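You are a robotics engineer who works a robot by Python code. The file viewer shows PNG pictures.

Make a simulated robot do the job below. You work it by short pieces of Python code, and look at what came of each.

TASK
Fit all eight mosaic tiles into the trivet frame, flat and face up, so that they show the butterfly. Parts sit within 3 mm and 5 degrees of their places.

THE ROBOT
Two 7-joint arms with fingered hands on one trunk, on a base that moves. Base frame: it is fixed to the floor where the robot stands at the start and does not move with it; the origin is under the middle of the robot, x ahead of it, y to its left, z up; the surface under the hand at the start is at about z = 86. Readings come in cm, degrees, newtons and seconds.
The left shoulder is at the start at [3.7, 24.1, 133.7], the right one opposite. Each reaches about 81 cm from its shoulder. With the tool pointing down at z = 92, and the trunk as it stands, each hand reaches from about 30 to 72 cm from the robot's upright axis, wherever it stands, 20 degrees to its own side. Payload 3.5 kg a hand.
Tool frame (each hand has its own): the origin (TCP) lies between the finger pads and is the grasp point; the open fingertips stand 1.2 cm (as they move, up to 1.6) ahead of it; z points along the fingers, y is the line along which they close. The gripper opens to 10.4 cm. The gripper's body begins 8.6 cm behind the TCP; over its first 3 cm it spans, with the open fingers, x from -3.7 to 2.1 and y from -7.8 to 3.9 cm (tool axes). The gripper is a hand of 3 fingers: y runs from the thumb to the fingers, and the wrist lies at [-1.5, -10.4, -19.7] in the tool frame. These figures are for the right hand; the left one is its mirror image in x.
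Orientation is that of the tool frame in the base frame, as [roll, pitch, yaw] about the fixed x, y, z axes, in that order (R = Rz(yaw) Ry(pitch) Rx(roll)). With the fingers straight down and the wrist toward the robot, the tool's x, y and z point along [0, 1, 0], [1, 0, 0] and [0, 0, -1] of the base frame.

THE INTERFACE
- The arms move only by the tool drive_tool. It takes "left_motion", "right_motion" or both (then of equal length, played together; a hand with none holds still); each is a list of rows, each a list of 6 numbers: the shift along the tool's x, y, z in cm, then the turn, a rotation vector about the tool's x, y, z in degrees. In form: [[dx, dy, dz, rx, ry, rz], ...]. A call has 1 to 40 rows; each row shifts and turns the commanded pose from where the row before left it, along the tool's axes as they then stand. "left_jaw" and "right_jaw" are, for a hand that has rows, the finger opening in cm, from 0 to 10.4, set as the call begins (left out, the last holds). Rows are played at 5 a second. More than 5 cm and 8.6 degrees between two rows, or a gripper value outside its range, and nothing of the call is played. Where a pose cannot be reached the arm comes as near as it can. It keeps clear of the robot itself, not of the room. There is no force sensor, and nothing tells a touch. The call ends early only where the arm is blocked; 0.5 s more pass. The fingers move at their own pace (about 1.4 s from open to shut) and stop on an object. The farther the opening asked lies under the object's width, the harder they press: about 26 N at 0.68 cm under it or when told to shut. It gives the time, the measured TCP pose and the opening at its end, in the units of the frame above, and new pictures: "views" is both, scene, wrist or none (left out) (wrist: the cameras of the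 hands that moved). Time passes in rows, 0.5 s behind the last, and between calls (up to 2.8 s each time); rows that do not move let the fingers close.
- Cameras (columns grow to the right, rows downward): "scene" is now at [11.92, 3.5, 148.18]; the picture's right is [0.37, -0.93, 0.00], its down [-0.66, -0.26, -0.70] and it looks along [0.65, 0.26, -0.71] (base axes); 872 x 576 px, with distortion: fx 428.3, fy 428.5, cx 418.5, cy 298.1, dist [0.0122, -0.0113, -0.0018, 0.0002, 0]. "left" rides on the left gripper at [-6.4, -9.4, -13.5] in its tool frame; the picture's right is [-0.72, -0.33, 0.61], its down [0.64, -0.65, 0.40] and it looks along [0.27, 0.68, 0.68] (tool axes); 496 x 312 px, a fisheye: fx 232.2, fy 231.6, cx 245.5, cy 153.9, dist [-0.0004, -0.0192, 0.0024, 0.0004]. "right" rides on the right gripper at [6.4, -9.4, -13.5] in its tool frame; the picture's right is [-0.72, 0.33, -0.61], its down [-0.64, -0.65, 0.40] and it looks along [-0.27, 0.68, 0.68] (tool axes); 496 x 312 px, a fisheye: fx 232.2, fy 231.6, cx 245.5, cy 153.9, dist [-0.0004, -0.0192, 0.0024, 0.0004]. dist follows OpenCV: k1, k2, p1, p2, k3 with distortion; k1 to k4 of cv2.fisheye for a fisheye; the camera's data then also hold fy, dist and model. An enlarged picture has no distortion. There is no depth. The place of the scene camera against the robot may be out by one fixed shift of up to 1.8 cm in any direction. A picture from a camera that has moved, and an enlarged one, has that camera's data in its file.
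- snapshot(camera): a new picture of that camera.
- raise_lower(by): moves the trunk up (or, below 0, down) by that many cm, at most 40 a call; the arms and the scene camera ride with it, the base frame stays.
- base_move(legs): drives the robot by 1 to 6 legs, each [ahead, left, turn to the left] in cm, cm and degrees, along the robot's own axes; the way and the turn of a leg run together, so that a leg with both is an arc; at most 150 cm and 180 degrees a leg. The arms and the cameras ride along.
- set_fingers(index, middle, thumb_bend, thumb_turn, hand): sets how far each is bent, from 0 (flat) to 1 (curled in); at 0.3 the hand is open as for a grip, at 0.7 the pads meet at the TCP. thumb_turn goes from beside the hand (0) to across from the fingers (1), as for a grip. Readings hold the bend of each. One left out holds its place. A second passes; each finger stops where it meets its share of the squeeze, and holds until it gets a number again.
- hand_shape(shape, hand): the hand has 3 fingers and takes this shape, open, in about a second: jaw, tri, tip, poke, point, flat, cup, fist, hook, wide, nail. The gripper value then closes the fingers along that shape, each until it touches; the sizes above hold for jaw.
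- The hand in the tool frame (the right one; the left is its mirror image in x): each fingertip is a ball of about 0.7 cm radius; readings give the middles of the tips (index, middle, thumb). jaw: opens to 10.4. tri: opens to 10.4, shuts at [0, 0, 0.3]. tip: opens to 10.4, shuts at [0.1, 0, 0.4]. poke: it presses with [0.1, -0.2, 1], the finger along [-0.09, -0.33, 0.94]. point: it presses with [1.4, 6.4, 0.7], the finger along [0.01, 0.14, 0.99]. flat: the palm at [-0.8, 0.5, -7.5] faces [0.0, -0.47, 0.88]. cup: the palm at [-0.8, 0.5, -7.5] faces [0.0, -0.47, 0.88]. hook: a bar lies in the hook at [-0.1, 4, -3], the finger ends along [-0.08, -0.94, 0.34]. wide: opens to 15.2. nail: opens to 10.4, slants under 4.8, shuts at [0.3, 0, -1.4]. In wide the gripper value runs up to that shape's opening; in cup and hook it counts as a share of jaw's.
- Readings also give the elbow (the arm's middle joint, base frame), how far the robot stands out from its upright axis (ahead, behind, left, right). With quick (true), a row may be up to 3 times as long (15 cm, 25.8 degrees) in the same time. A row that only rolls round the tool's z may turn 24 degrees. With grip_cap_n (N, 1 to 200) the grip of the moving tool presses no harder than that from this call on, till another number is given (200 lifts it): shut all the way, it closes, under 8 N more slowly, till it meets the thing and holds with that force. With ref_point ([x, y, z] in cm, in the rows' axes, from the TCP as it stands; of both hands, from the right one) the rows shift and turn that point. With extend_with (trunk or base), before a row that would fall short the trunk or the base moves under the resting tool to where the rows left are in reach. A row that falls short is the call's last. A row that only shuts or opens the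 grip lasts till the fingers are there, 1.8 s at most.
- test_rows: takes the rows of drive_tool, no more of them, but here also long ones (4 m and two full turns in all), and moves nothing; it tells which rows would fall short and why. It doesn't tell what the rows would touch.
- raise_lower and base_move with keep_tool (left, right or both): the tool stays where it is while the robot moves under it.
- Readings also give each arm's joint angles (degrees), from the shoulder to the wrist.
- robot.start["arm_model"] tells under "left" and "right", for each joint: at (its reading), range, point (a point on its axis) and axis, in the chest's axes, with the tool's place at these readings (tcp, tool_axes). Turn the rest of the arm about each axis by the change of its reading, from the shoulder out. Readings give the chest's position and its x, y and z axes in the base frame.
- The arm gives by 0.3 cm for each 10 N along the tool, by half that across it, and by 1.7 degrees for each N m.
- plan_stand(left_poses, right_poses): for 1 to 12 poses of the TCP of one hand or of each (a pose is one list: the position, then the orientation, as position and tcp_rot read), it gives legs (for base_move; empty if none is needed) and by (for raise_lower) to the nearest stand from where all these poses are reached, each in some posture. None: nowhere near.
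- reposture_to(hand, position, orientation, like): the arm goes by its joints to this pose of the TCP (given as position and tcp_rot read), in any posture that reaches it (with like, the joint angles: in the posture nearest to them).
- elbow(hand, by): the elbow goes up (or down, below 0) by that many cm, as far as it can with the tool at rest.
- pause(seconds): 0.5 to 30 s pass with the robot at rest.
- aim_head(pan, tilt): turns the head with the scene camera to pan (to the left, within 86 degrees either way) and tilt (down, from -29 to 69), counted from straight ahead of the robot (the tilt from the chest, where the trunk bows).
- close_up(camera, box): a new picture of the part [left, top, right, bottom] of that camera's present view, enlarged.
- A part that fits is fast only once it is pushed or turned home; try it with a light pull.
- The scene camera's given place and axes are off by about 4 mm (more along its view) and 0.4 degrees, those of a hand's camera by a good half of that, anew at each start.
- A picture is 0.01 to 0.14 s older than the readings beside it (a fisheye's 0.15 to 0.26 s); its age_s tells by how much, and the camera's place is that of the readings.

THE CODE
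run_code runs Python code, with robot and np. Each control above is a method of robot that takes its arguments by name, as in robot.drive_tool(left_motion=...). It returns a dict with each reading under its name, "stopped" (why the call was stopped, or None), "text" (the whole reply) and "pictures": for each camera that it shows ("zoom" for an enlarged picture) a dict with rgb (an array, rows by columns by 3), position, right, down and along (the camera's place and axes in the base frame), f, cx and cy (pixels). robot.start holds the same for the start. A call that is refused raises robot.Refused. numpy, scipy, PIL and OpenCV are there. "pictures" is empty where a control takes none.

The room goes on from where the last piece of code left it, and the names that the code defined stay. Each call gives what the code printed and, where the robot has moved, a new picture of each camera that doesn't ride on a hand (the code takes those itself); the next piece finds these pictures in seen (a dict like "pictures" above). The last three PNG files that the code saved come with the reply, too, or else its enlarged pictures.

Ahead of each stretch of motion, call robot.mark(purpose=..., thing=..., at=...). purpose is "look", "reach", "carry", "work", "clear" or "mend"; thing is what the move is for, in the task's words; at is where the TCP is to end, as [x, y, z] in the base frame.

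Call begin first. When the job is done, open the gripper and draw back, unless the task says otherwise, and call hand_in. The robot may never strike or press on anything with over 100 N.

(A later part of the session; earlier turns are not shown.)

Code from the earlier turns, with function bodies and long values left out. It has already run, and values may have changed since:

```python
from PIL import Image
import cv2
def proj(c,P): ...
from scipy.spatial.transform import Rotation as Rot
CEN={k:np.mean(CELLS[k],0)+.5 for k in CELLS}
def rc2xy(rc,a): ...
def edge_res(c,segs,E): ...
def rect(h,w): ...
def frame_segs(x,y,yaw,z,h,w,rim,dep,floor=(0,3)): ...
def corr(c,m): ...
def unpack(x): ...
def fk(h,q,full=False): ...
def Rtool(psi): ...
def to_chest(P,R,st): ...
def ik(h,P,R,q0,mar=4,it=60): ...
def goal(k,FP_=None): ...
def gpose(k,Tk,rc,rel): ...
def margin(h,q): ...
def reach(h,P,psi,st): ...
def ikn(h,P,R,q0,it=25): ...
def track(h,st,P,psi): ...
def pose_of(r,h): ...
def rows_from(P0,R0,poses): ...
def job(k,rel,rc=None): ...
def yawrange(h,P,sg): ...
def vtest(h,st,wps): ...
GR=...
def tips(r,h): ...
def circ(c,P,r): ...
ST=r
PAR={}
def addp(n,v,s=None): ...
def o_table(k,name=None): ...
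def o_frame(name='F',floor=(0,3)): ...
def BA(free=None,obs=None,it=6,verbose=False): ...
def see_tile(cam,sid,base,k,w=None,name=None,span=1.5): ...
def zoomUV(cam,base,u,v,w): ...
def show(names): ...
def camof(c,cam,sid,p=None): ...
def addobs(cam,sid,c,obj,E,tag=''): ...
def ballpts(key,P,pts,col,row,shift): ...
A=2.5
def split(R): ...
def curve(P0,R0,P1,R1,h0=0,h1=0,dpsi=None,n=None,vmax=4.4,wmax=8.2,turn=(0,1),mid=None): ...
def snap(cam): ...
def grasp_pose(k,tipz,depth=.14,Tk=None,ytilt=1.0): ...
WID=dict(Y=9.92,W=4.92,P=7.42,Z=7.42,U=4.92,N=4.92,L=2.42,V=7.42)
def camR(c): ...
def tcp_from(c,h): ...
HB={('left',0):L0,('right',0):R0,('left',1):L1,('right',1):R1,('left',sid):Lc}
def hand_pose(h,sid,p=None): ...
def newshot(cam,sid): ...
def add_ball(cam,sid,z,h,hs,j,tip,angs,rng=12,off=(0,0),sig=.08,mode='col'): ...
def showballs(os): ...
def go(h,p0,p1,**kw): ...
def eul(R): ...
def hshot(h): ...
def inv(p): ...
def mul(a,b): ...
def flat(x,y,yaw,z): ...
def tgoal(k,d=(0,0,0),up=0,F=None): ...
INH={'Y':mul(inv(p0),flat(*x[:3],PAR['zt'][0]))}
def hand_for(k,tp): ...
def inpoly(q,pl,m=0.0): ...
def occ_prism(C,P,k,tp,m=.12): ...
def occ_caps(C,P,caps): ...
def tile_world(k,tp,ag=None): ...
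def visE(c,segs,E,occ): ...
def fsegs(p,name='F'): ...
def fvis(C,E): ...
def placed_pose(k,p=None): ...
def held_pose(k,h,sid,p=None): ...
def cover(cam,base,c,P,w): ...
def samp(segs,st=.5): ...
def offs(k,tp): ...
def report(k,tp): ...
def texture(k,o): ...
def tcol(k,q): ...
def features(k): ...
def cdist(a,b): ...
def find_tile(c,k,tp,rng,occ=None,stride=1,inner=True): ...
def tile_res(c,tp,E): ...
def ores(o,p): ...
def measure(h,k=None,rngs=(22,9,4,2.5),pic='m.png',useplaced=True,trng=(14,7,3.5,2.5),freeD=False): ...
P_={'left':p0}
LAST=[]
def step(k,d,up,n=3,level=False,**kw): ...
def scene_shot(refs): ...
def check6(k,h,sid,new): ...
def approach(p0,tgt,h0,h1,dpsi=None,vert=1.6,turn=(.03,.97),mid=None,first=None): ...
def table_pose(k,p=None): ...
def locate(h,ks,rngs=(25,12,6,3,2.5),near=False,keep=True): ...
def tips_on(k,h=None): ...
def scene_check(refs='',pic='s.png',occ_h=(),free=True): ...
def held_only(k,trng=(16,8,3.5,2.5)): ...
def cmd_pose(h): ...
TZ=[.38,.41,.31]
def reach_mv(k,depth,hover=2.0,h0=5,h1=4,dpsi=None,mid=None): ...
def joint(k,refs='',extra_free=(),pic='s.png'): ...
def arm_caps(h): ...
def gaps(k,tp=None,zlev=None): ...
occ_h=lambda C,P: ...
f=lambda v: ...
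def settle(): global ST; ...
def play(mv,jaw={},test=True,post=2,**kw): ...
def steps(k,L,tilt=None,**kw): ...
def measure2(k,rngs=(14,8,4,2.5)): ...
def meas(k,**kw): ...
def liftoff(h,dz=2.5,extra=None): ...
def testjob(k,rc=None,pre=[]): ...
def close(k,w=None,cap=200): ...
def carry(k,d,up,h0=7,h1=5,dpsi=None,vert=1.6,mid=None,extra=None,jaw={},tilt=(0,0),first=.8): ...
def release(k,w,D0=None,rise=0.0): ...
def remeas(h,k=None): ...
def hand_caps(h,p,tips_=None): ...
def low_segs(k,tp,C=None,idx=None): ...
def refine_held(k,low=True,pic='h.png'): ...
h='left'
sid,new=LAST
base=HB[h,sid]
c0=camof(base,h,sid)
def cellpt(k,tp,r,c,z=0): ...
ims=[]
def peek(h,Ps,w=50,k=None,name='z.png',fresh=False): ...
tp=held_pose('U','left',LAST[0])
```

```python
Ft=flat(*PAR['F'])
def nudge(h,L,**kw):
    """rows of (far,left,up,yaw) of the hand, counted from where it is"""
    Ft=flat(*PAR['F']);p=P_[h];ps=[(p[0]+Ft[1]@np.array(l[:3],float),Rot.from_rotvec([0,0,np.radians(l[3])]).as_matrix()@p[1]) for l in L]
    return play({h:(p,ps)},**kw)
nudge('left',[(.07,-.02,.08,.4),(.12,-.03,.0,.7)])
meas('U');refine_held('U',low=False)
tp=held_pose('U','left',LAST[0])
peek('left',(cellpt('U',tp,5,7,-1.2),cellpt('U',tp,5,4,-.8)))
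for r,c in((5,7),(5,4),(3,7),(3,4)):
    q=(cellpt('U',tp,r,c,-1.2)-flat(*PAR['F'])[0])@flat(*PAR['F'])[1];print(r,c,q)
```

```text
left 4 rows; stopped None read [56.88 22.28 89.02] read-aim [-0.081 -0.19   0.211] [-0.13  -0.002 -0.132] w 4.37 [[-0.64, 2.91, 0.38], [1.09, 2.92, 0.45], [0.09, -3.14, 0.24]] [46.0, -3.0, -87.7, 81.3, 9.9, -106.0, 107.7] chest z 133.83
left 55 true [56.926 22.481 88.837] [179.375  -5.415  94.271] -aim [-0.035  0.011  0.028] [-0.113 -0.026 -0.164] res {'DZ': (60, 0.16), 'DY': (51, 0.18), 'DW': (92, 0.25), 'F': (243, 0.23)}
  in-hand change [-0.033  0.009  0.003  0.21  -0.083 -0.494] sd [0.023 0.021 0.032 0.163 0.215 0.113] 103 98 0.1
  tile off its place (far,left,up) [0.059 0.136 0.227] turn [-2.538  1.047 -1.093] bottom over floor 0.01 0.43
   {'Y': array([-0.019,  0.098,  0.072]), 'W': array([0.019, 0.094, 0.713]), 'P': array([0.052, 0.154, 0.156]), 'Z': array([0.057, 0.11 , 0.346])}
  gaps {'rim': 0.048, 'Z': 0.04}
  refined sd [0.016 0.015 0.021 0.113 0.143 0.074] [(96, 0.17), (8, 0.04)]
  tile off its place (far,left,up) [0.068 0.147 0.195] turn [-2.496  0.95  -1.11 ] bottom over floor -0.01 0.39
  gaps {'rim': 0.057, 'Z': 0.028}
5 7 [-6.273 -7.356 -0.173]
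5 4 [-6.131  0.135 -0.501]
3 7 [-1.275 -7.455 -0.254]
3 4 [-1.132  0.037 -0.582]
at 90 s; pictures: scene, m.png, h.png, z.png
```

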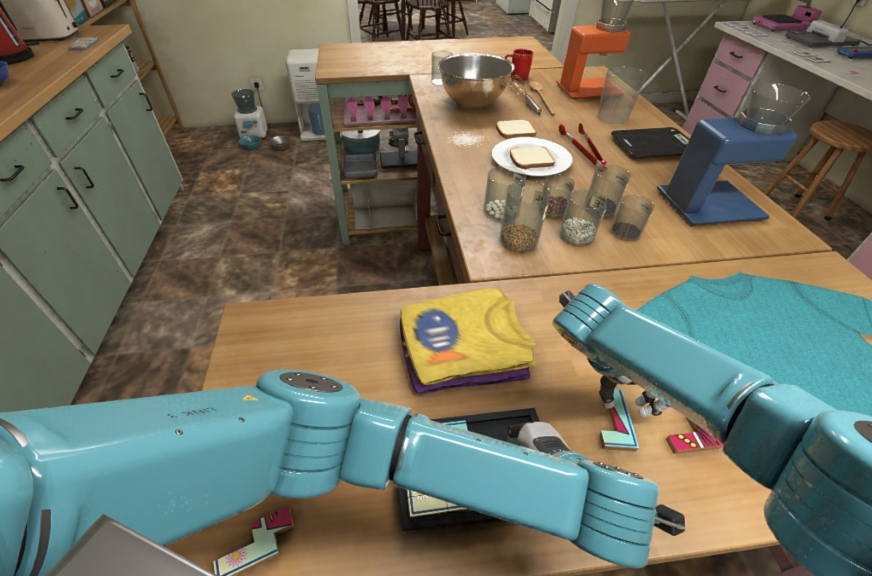

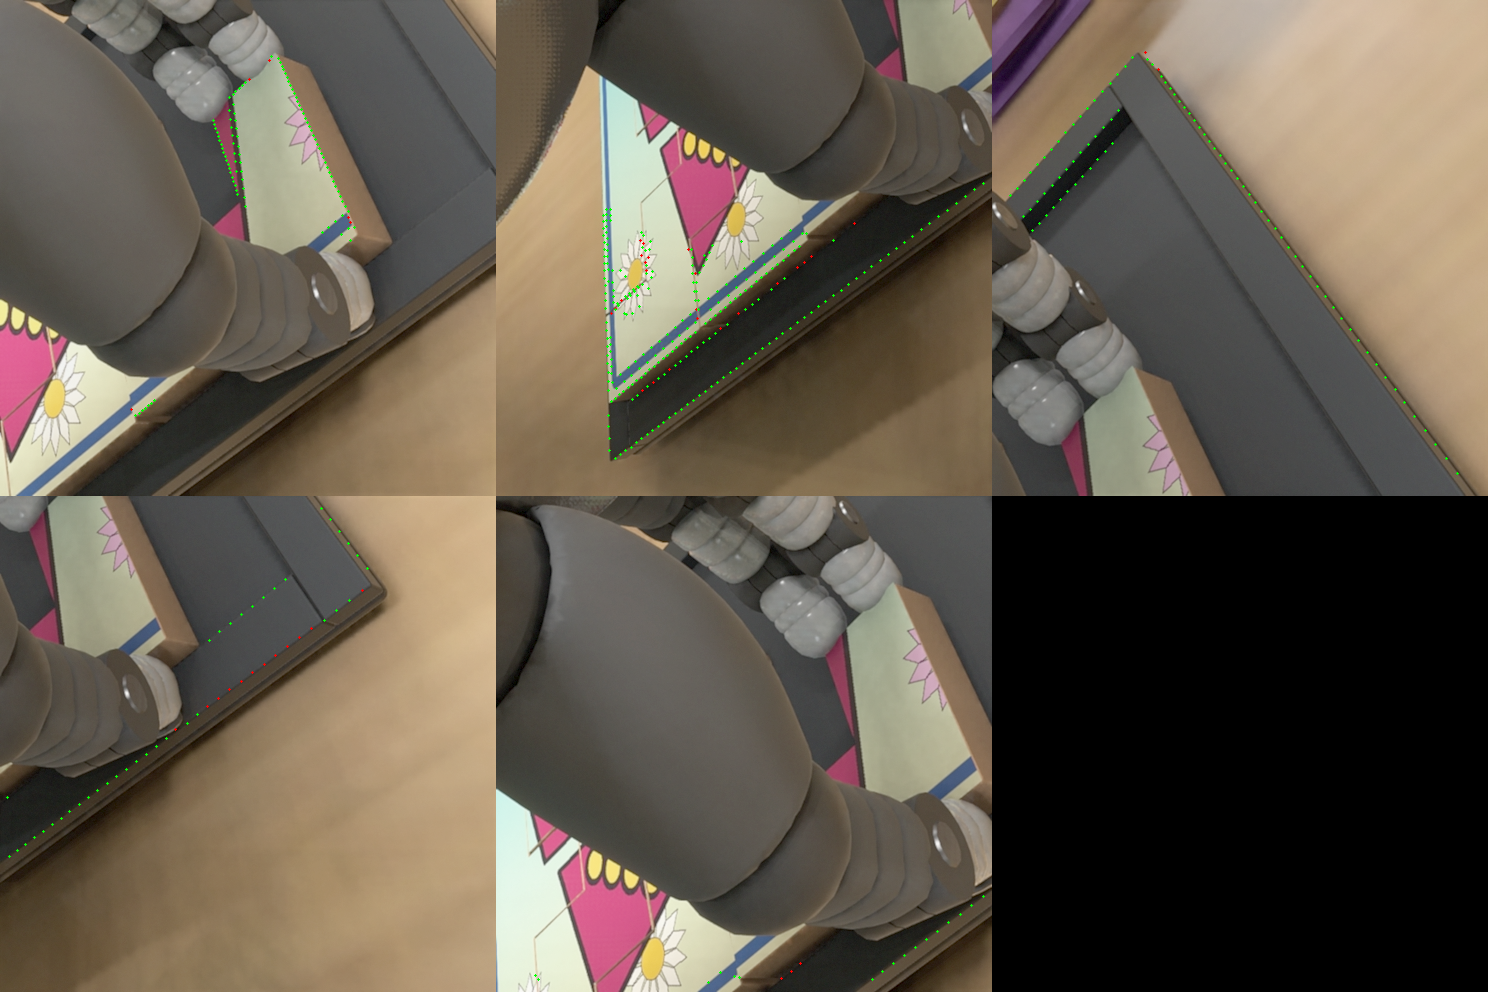

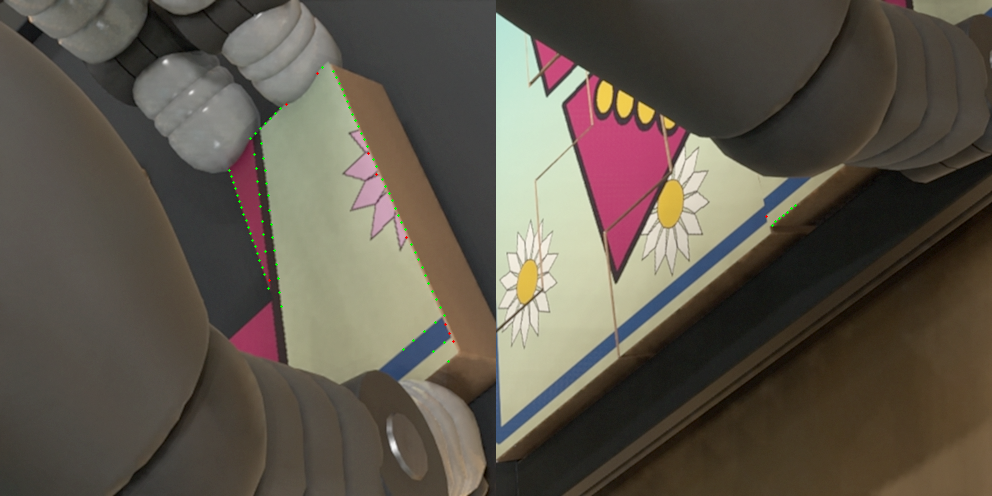

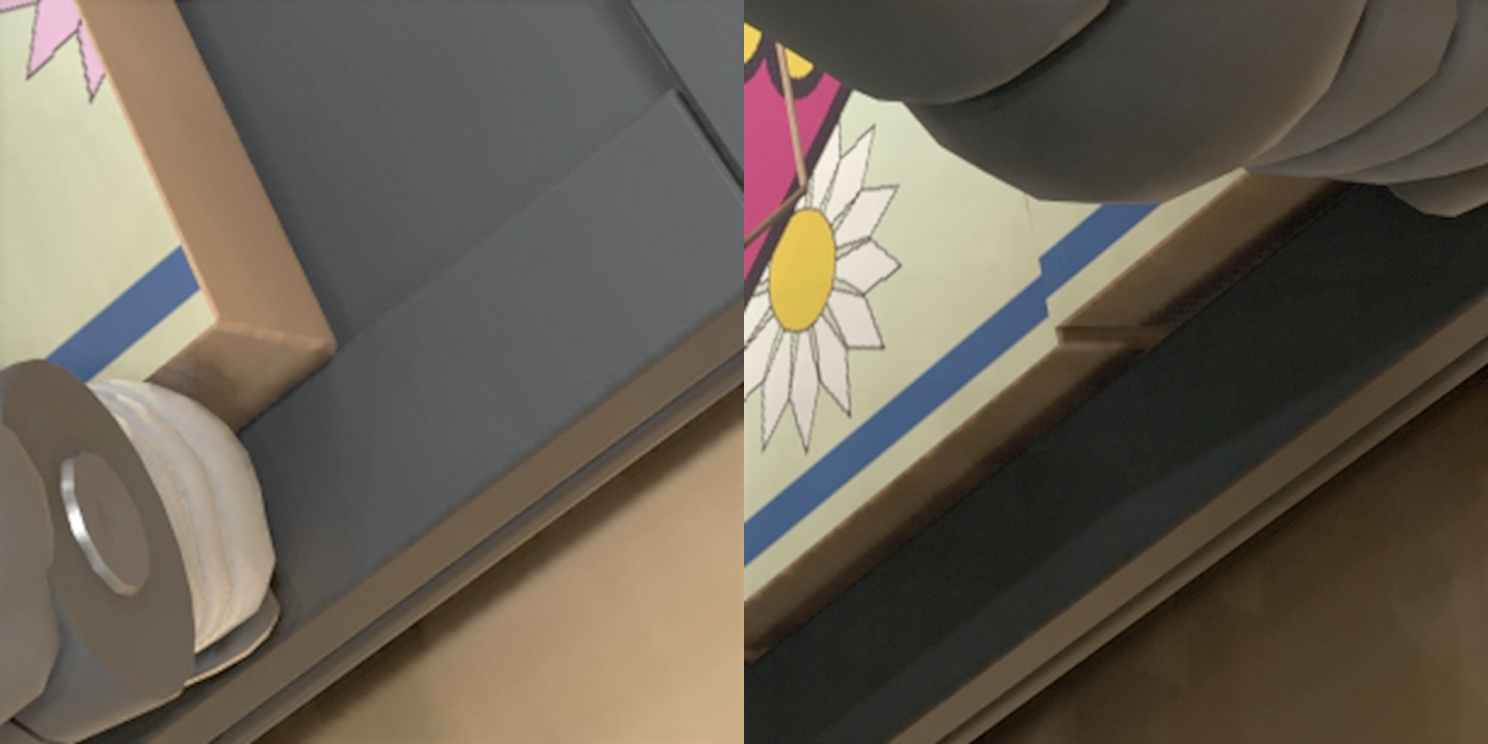

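```python
release('U',5.7,rise=.25)
tp=placed_pose('U')
peek('left',(cellpt('U',tp,5,7,-.8),cellpt('U',tp,5,4,-.8)))
```

```text
left 3 rows; stopped None read [56.98 22.48 88.82] read-aim [ 0.054 -0.001 -0.267] [ 0.112 -0.365 -0.006] w 5.84 [[-0.52, 3.49, 0.51], [1.06, 3.53, 0.37], [0.05, -3.69, 0.34]] [45.9, -3.1, -88.0, 81.1, 9.5, -106.1, 107.9] chest z 133.83
left 56 true [57.053 22.559 88.662] [178.596  -5.893  94.591] -aim [ 0.127  0.078 -0.424] [ 0.536 -0.736  0.243] res {'DZ': (67, 0.18), 'DY': (50, 0.19), 'DU': (171, 0.24), 'DW': (91, 0.22), 'F': (306, 0.66)}
{'Y': array([-0.015,  0.147,  0.461]), 'W': array([0.011, 0.069, 0.731]), 'P': array([0.052, 0.154, 0.156]), 'Z': array([0.059, 0.048, 0.539]), 'U': array([0.144, 0.032, 0.53 ])}
  free fit U 171 0.13
  tile off its place (far,left,up) [ 0.213  0.088 -0.078] turn [ 0.442 -0.283  0.496] bottom over floor -0.12 -0.04
at 92 s; pictures: scene, m.png, z.png
```

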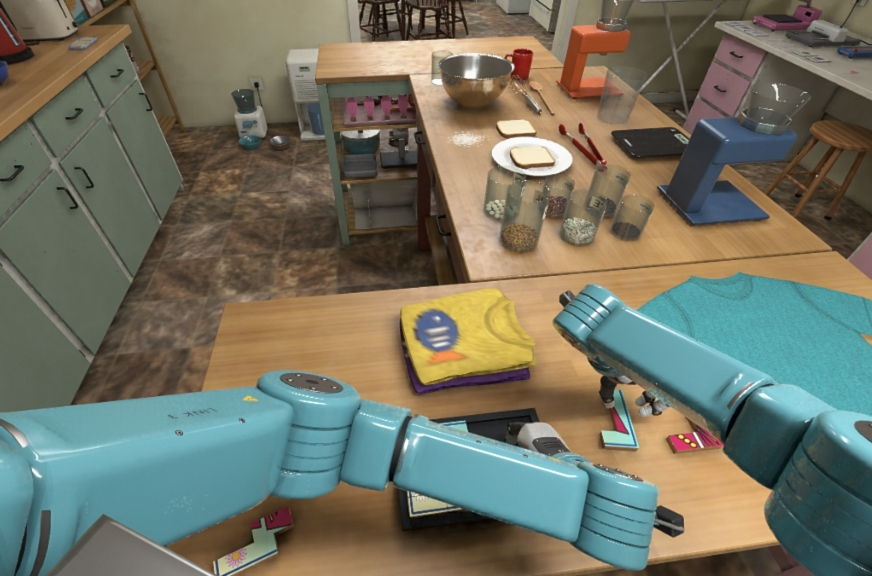

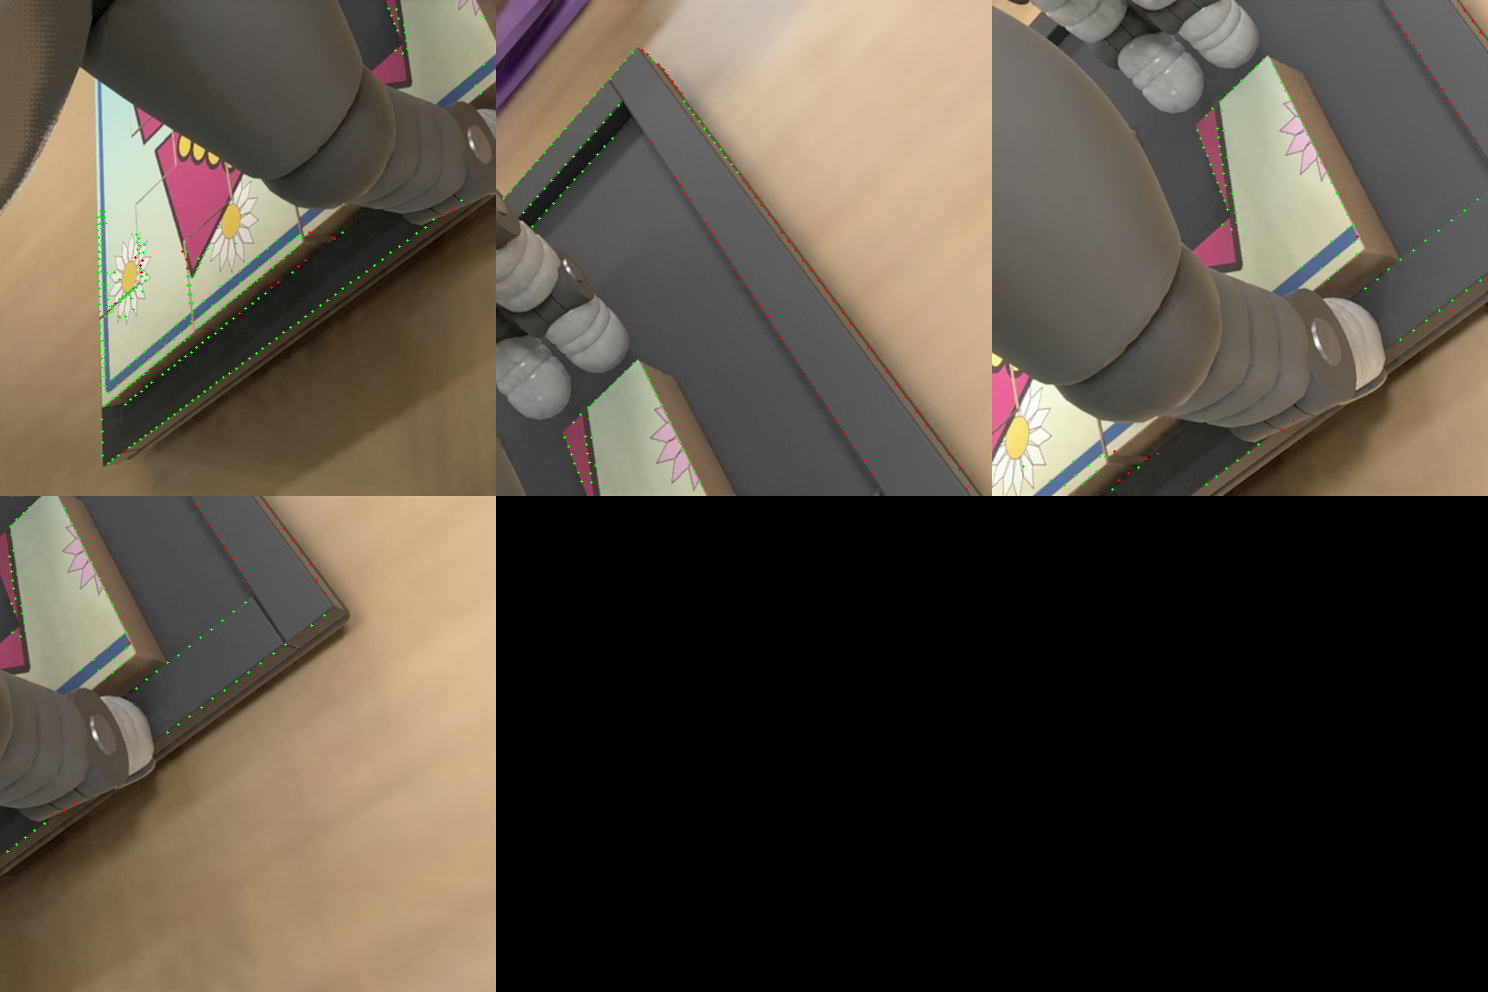

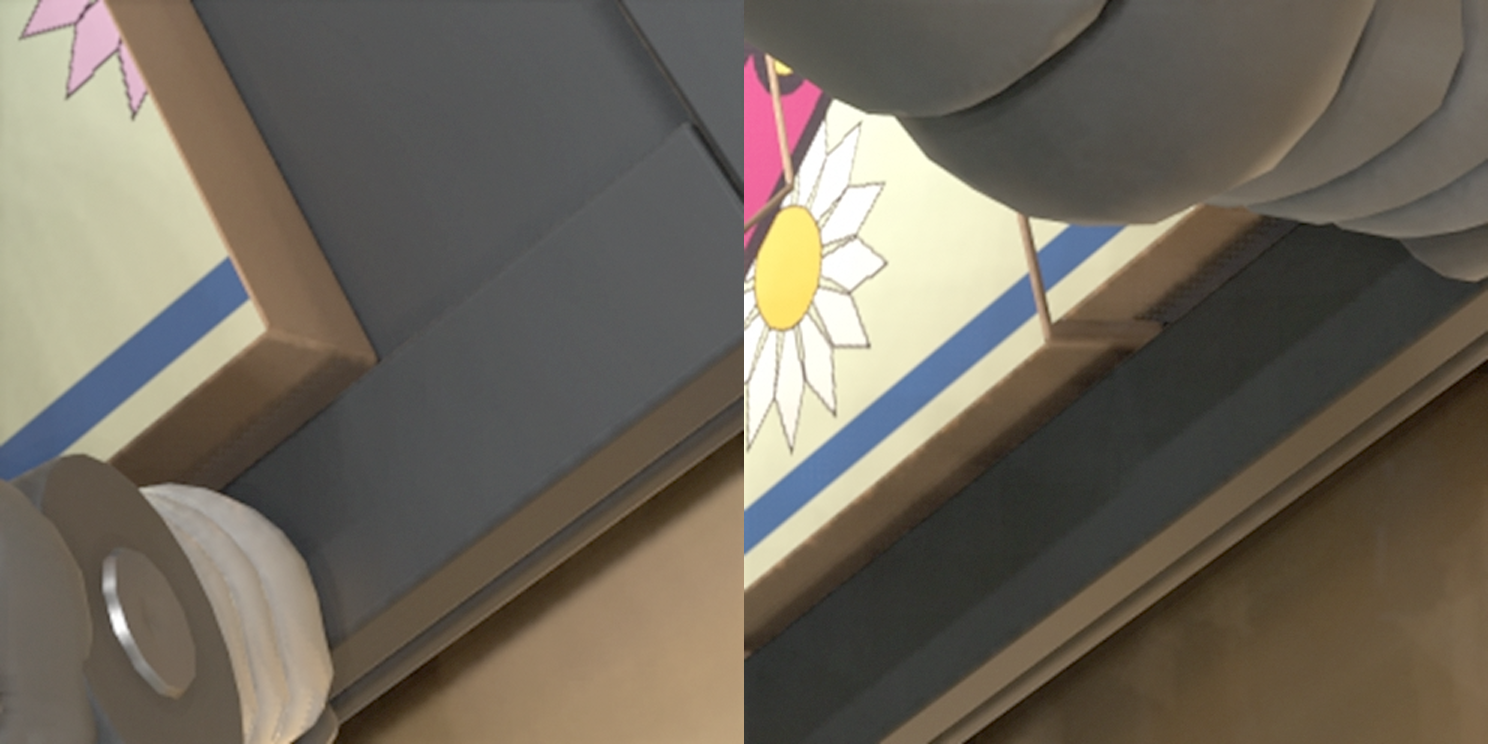

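```python
remeas('left','U')
print(TZ)
```

```text
left 56 true [57.029 22.505 88.728] [178.855  -5.722  94.5  ] -aim [ 0.103  0.024 -0.359] [ 0.346 -0.492  0.179] res {'DZ': (62, 0.14), 'DY': (50, 0.12), 'DU': (171, 0.13), 'DW': (90, 0.23), 'F': (318, 0.47)}
{'Y': array([-0.016,  0.115,  0.543]), 'W': array([0.015, 0.058, 0.692]), 'P': array([0.052, 0.154, 0.156]), 'Z': array([0.062, 0.042, 0.446]), 'U': array([0.16 , 0.013, 0.436])}
  free fit U 171 0.1
  tile off its place (far,left,up) [ 0.179  0.03  -0.018] turn [ 0.274 -0.046  0.453] bottom over floor -0.04 0.0
[0.38, 0.41, 0.31]
at 92 s; pictures: m.png
```

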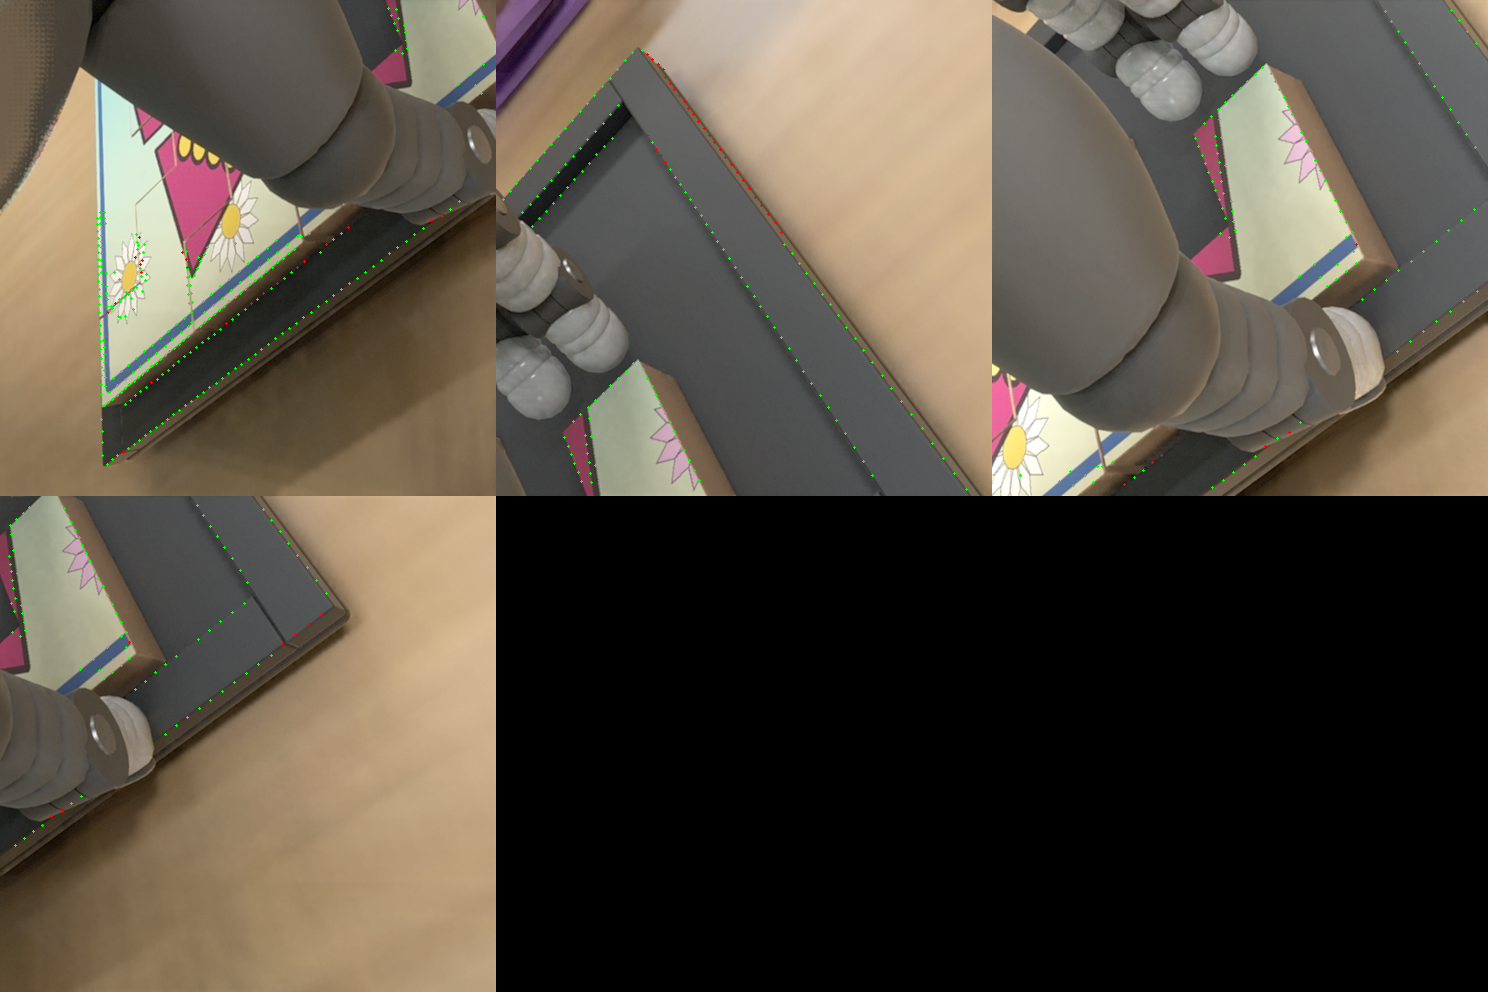

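```python
locate('right','LV');tips_on('L')
G=grasp_pose('L',TZ,.14);print(G[0],eul(G[1]),P_['right'][0],eul(P_['right'][1]))
GN=grasp_pose('N',TZ,.14);print(GN[0],eul(GN[1]));print(cmd_pose('left')[0][0],eul(cmd_pose('left')[0][1]))
```

```text
right 56 true [67.063  5.018 89.852] [178.512   0.735  -7.605] sd [0.029 0.018 0.011 0.043 0.071 0.044] -aim [-0.062  0.086  0.155] [-0.343 -0.245 -0.089] [('L', 228, 227, 0.08), ('V', 126, 123, 0.2)]
  tips (row, col, over the top): [[-0.43, 5.35, 2.32], [-0.43, 6.01, 2.36], [1.53, 5.56, 2.36]]
[67.125  4.933 87.358] [178.819   1.023  -7.511] [67.063  5.018 89.852] [178.512   0.735  -7.605]
[51.955 57.278 87.358] [179.281  -1.023 -67.916]
[56.944 22.376 88.916] [179.118  -5.593  94.51 ]
at 92 s; pictures: scene, l.png
```

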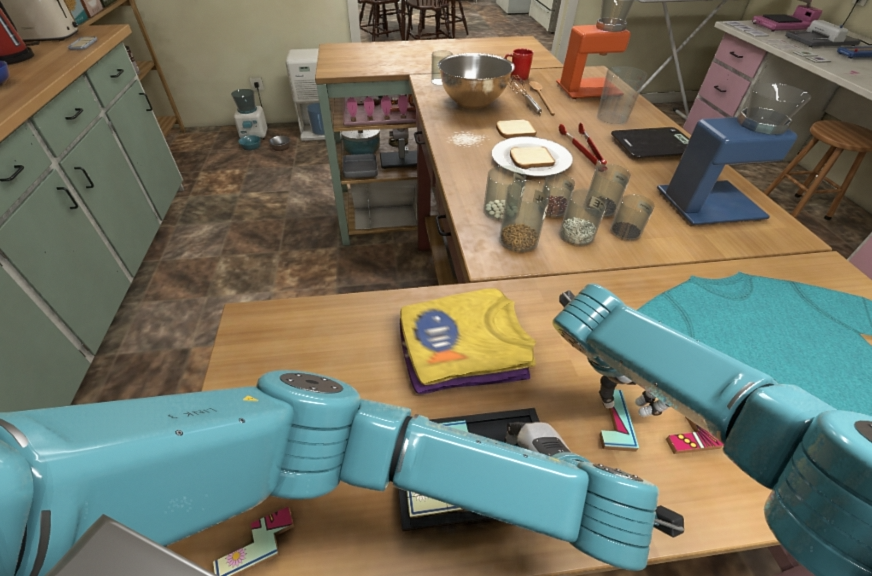

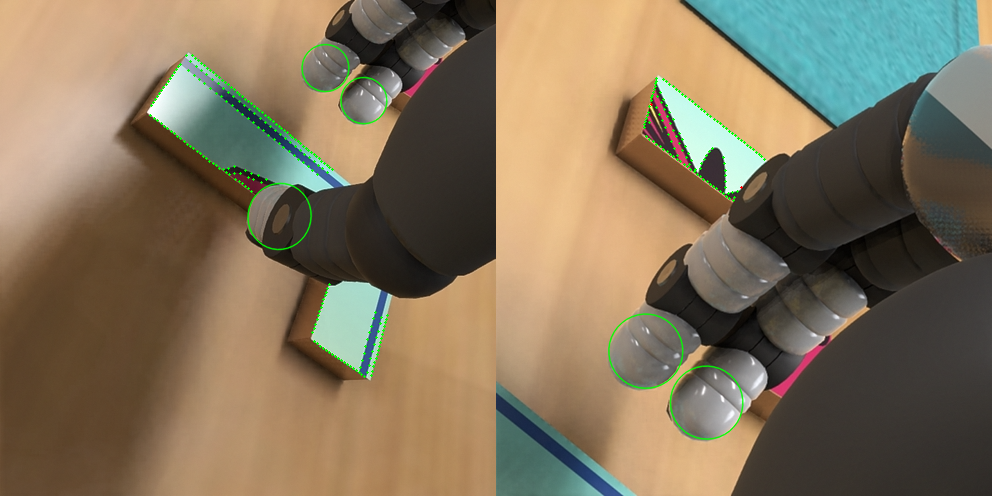

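```python
GN=grasp_pose('N',TZ,.1);c=cmd_pose('left')[0];psL=approach(c,(GN[0]+[0,0,2.2],GN[1]),6,4,dpsi=-162,first=1.4,turn=(.08,.97))
GL=grasp_pose('L',TZ,.1);psR=curve(*P_['right'],*GL,n=5)
print(len(psL),[p[0].round(1).tolist() for p in psL])
psR=[P_['right']]*(len(psL)-len(psR))+psR
robot.mark(purpose='reach',thing='mosaic tiles N and L',at=GN[0].round(1).tolist())
r=play({'left':(c,psL),'right':(P_['right'],psR)},jaw={'left':5.9})
locate('right','LV',rngs=(14,6,3,2.5),near=True);tips_on('L')
locate('left','N');tips_on('N')
```

```text
25 [[56.9, 22.4, 90.3], [56.8, 23.2, 91.8], [56.6, 24.8, 92.7], [56.4, 26.5, 93.2], [56.1, 28.3, 93.6], [55.8, 30.2, 93.9], [55.6, 32.0, 94.2], [55.3, 33.9, 94.3], [55.0, 35.7, 94.4], [54.8, 37.6, 94.5], [54.5, 39.5, 94.5], [54.2, 41.3, 94.5], [54.0, 43.1, 94.4], [53.7, 45.0, 94.3], [53.5, 46.8, 94.2], [53.2, 48.5, 94.0], [53.0, 50.3, 93.8], [52.7, 51.9, 93.6], [52.5, 53.5, 93.2], [52.3, 55.0, 92.8], [52.1, 56.3, 92.3], [52.0, 57.0, 91.8], [52.0, 57.3, 91.2], [52.0, 57.3, 90.2], [52.0, 57.3, 89.6]]
left 27 rows; stopped None read [51.93 57.2  89.64] read-aim [-0.025 -0.078  0.042] [-0.082 -0.27  -0.18 ] w 5.9 [[-0.57, 3.56, 0.44], [1.12, 3.59, 0.39], [-0.07, -3.86, 0.33]] [75.0, 69.2, -124.1, 116.9, 105.3, -47.5, -105.2] chest z 133.81
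right 27 rows; stopped None read [67.16  4.91 87.28] read-aim [ 0.035 -0.023 -0.118] [0.426 0.324 0.103] w 3.33 [[0.58, 2.4, 0.44], [-1.08, 2.4, 0.42], [0.0, -2.4, 0.24]] [62.7, -7.0, -89.1, 28.1, 36.5, -84.5, 120.1] chest z 133.81
right 57 true [67.115  5.018 87.399] [178.971   1.381  -7.611] sd [0.023 0.016 0.012 0.041 0.064 0.038] -aim [-0.011  0.085  0.001] [ 0.197  0.334 -0.103] [('L', 211, 200, 0.08), ('V', 126, 121, 0.16)]
  tips (row, col, over the top): [[-0.43, 5.33, -0.16], [-0.43, 5.99, -0.1], [1.49, 5.56, -0.03]]
left 57 true [51.661 57.42  89.514] [179.49   -1.251 -68.029] sd [0.045 0.044 0.013 0.124 0.129 0.06 ] -aim [-0.294  0.142 -0.084] [-0.133 -0.28  -0.109] [('N', 238, 237, 0.11)]
  tips (row, col, over the top): [[2.78, 8.51, 1.95], [2.1, 8.52, 2.03], [2.57, 5.54, 2.0]]
at 98 s; pictures: scene, l.png
```

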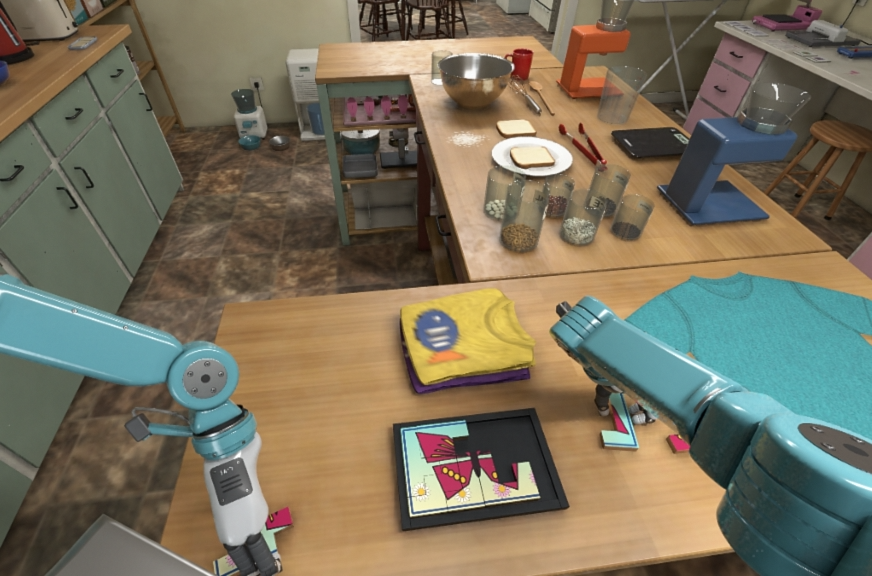

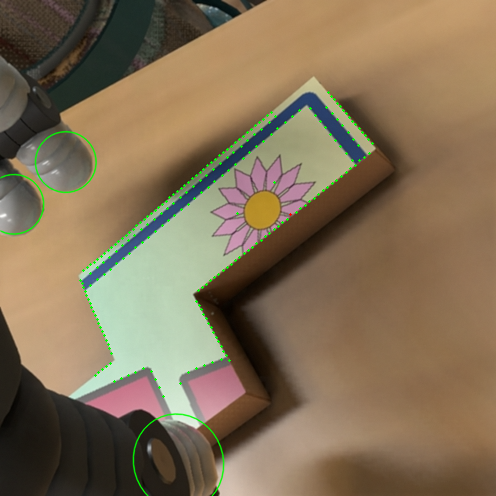

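```python
LASTL=list(LAST)
scene_check('')
```

```text
frame [59.955 28.993  3.925 87.602] was [59.955 28.993  3.925 87.602]
  Y [-0.029  0.1    0.017] was [-0.016  0.115  0.543] 0.14
  W [-0.002  0.091  0.566] was [0.015 0.058 0.692] 0.11
  P [0.048 0.146 0.184] was [0.052 0.154 0.156] 0.11
  Z [0.04  0.078 0.38 ] was [0.062 0.042 0.446] 0.08
  U [0.14  0.021 0.228] was [0.16  0.013 0.436] 0.17
at 98 s; pictures: s.png
```

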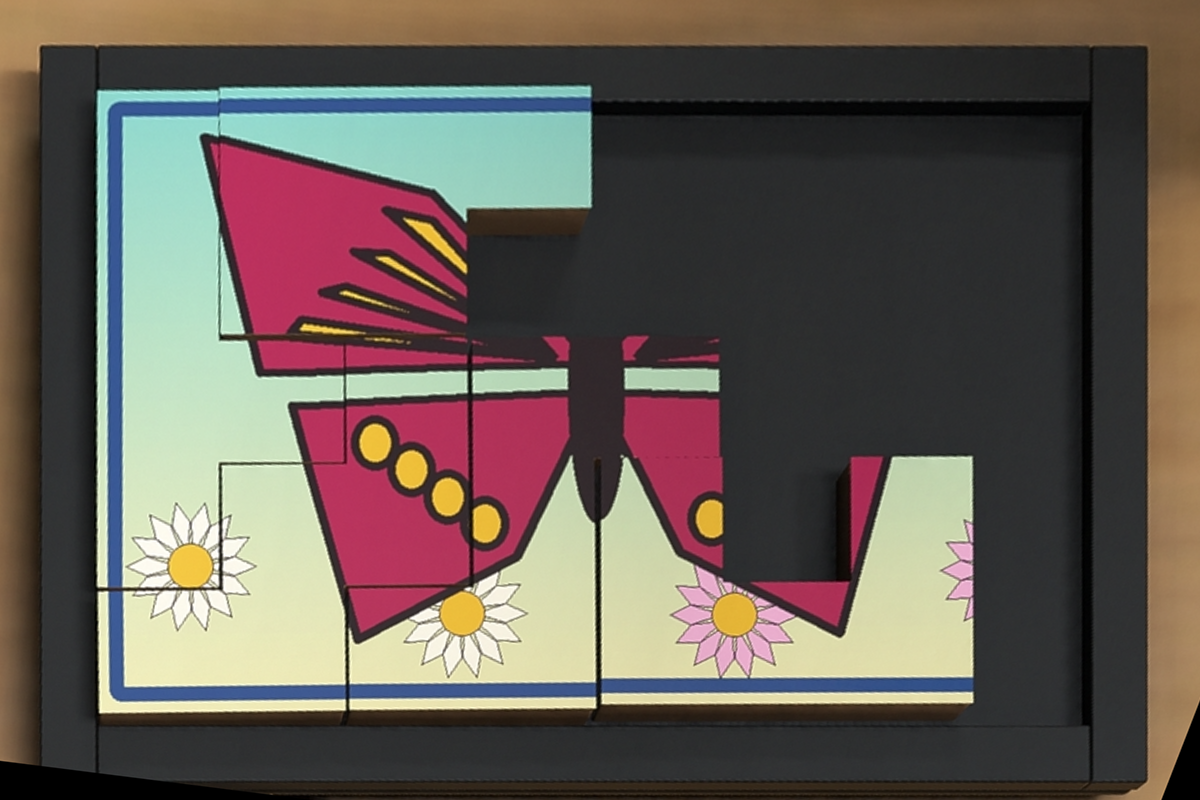

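```python
GR['N']=((2.66,7.0),-90)
GN=grasp_pose('N',TZ,.1);INH['L']=mul(inv(P_['right']),table_pose('L'))
robot.mark(purpose='reach',thing='mosaic tiles N and L',at=GN[0].round(1).tolist())
r=play({**go('left',P_['left'],GN,n=4),'right':(P_['right'],[P_['right']])},jaw={'right':WID['L']-.5},grip_cap_n=200)
locate('left','N',rngs=(14,6,3,2.5),near=True);tips_on('N')
held_only('L')
```

```text
left 6 rows; stopped None read [52.1  57.6  87.46] read-aim [ 0.342 -0.164  0.062] [-0.122  0.361  0.009] w 5.9 [[-0.57, 3.56, 0.44], [1.12, 3.59, 0.39], [-0.07, -3.86, 0.33]] [71.6, 67.1, -123.7, 112.6, 107.2, -45.8, -108.7] chest z 133.8
right 6 rows; stopped None read [67.15  4.9  87.27] read-aim [ 0.035 -0.118 -0.129] [0.131 0.002 0.108] w 2.12 [[0.67, 1.64, 0.41], [-1.12, 1.73, 0.36], [-0.02, -1.83, 0.3]] [62.6, -7.1, -89.2, 28.0, 36.5, -84.6, 120.2] chest z 133.8
left 58 true [51.827 57.8   87.437] [179.139  -1.037 -67.935] sd [0.035 0.036 0.012 0.111 0.11  0.05 ] -aim [0.069 0.035 0.039] [-0.067  0.126 -0.022] [('N', 240, 236, 0.12)]
  tips (row, col, over the top): [[2.89, 8.39, -0.11], [2.22, 8.41, -0.03], [2.69, 5.43, -0.1]]
  in-hand change [-0.07  -0.026  0.035  0.026  0.039 -0.388] sd [0.012 0.01  0.015 0.243 0.186 0.161] 173 171 0.11
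  tips on tile [[-0.14, 5.28, -0.18], [-0.18, 5.99, -0.08], [1.24, 5.56, -0.12]]
at 99 s; pictures: scene, l.png, h.png
```

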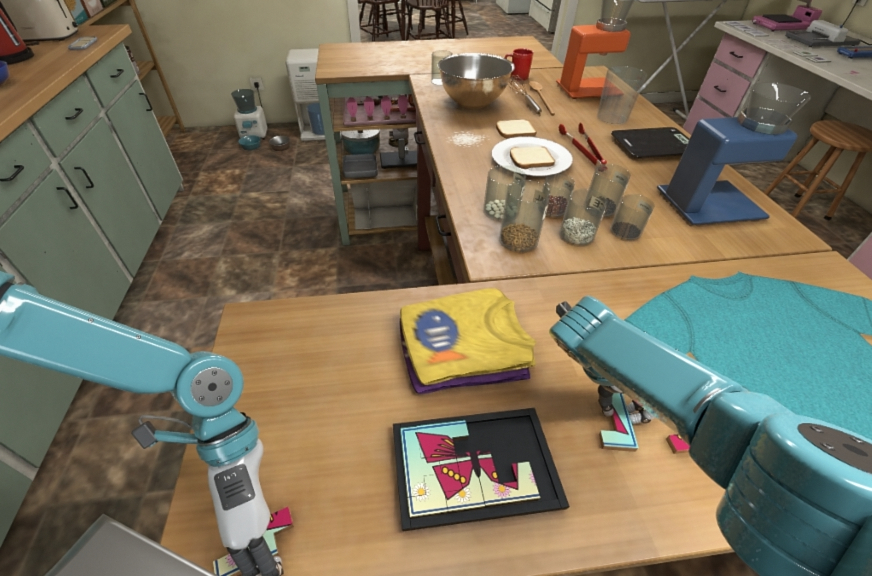

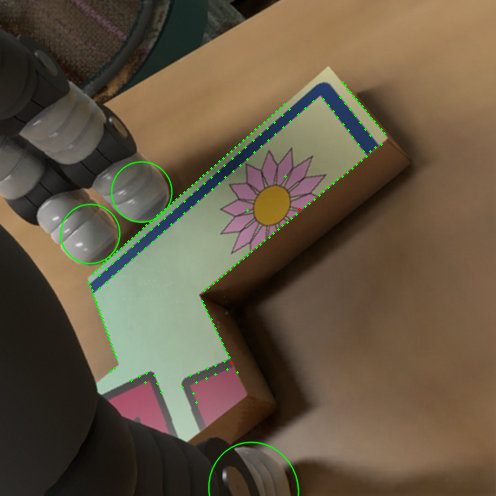

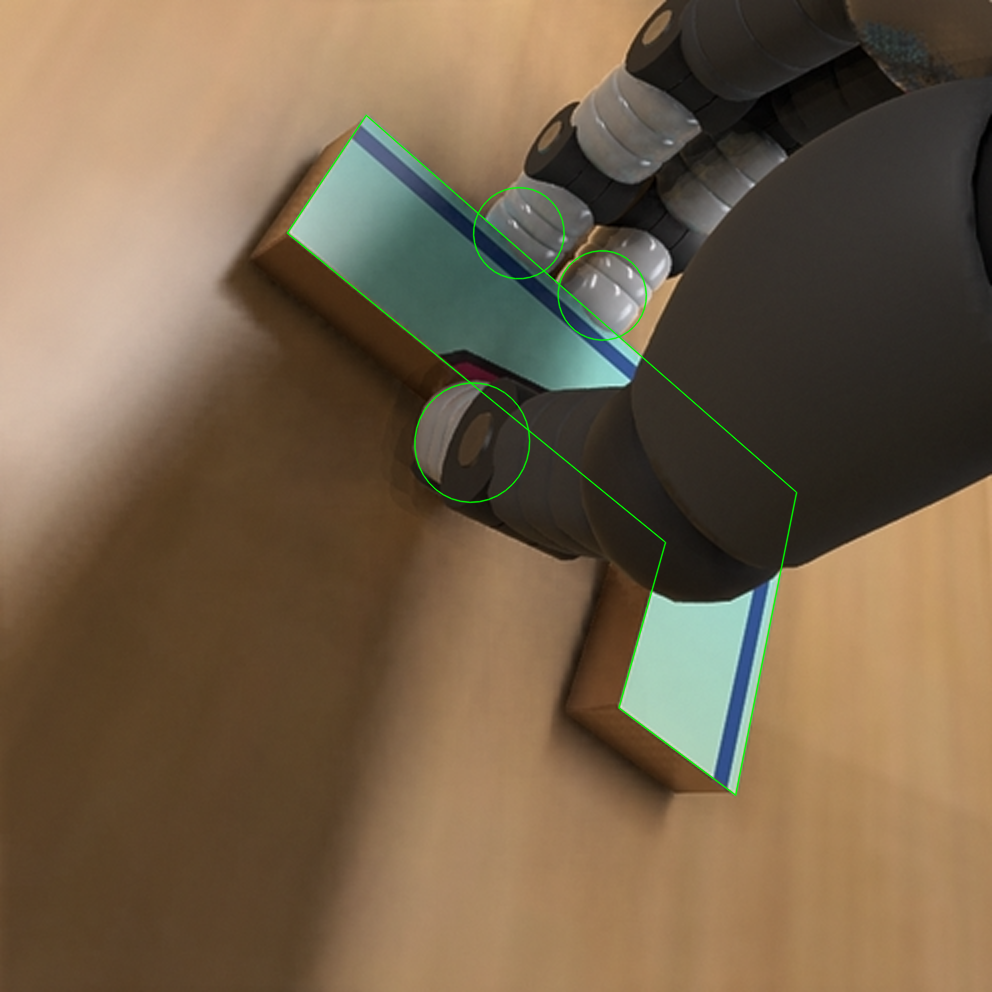

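```python
close('N')
print(ST['right_elbow'] if 'right_elbow' in ST else [k for k in ST if 'elbow' in k])
g=hand_for('N',tgoal('N',np.array([.3,0,0.]),2.0));print(g[0],eul(g[1]))
for h,p in(('left',g),('right',P_['right'])):
    print(h,'wrist',p[0]+p[1]@np.array([-1.5*(1 if h=='right' else -1),-10.4,-19.7]))
```

```text
left 3 rows; stopped None read [52.09 57.6  87.5 ] read-aim [ 0.263 -0.2    0.063] [-0.055  0.235  0.031] w 4.44 [[-0.62, 2.91, 0.43], [1.05, 2.85, 0.5], [0.08, -3.3, 0.3]] [71.6, 67.1, -123.7, 112.6, 107.2, -45.9, -108.7] chest z 133.8
  in-hand change [ 0.008  0.328 -0.028  0.049  0.064  0.241] sd [0.003 0.008 0.01  0.112 0.121 0.092] 215 210 0.12
  tips on tile [[2.92, 8.26, -0.08], [2.25, 8.24, -0.12], [2.63, 5.78, -0.03]]
[42.4, 12.04, 119.22]
[60.364 21.254 90.549] [179.09   -1.102   3.672]
left wrist [ 60.8    32.015 110.107]
right wrist [ 67.518  15.812 106.939]
at 102 s; pictures: scene, h.png
```

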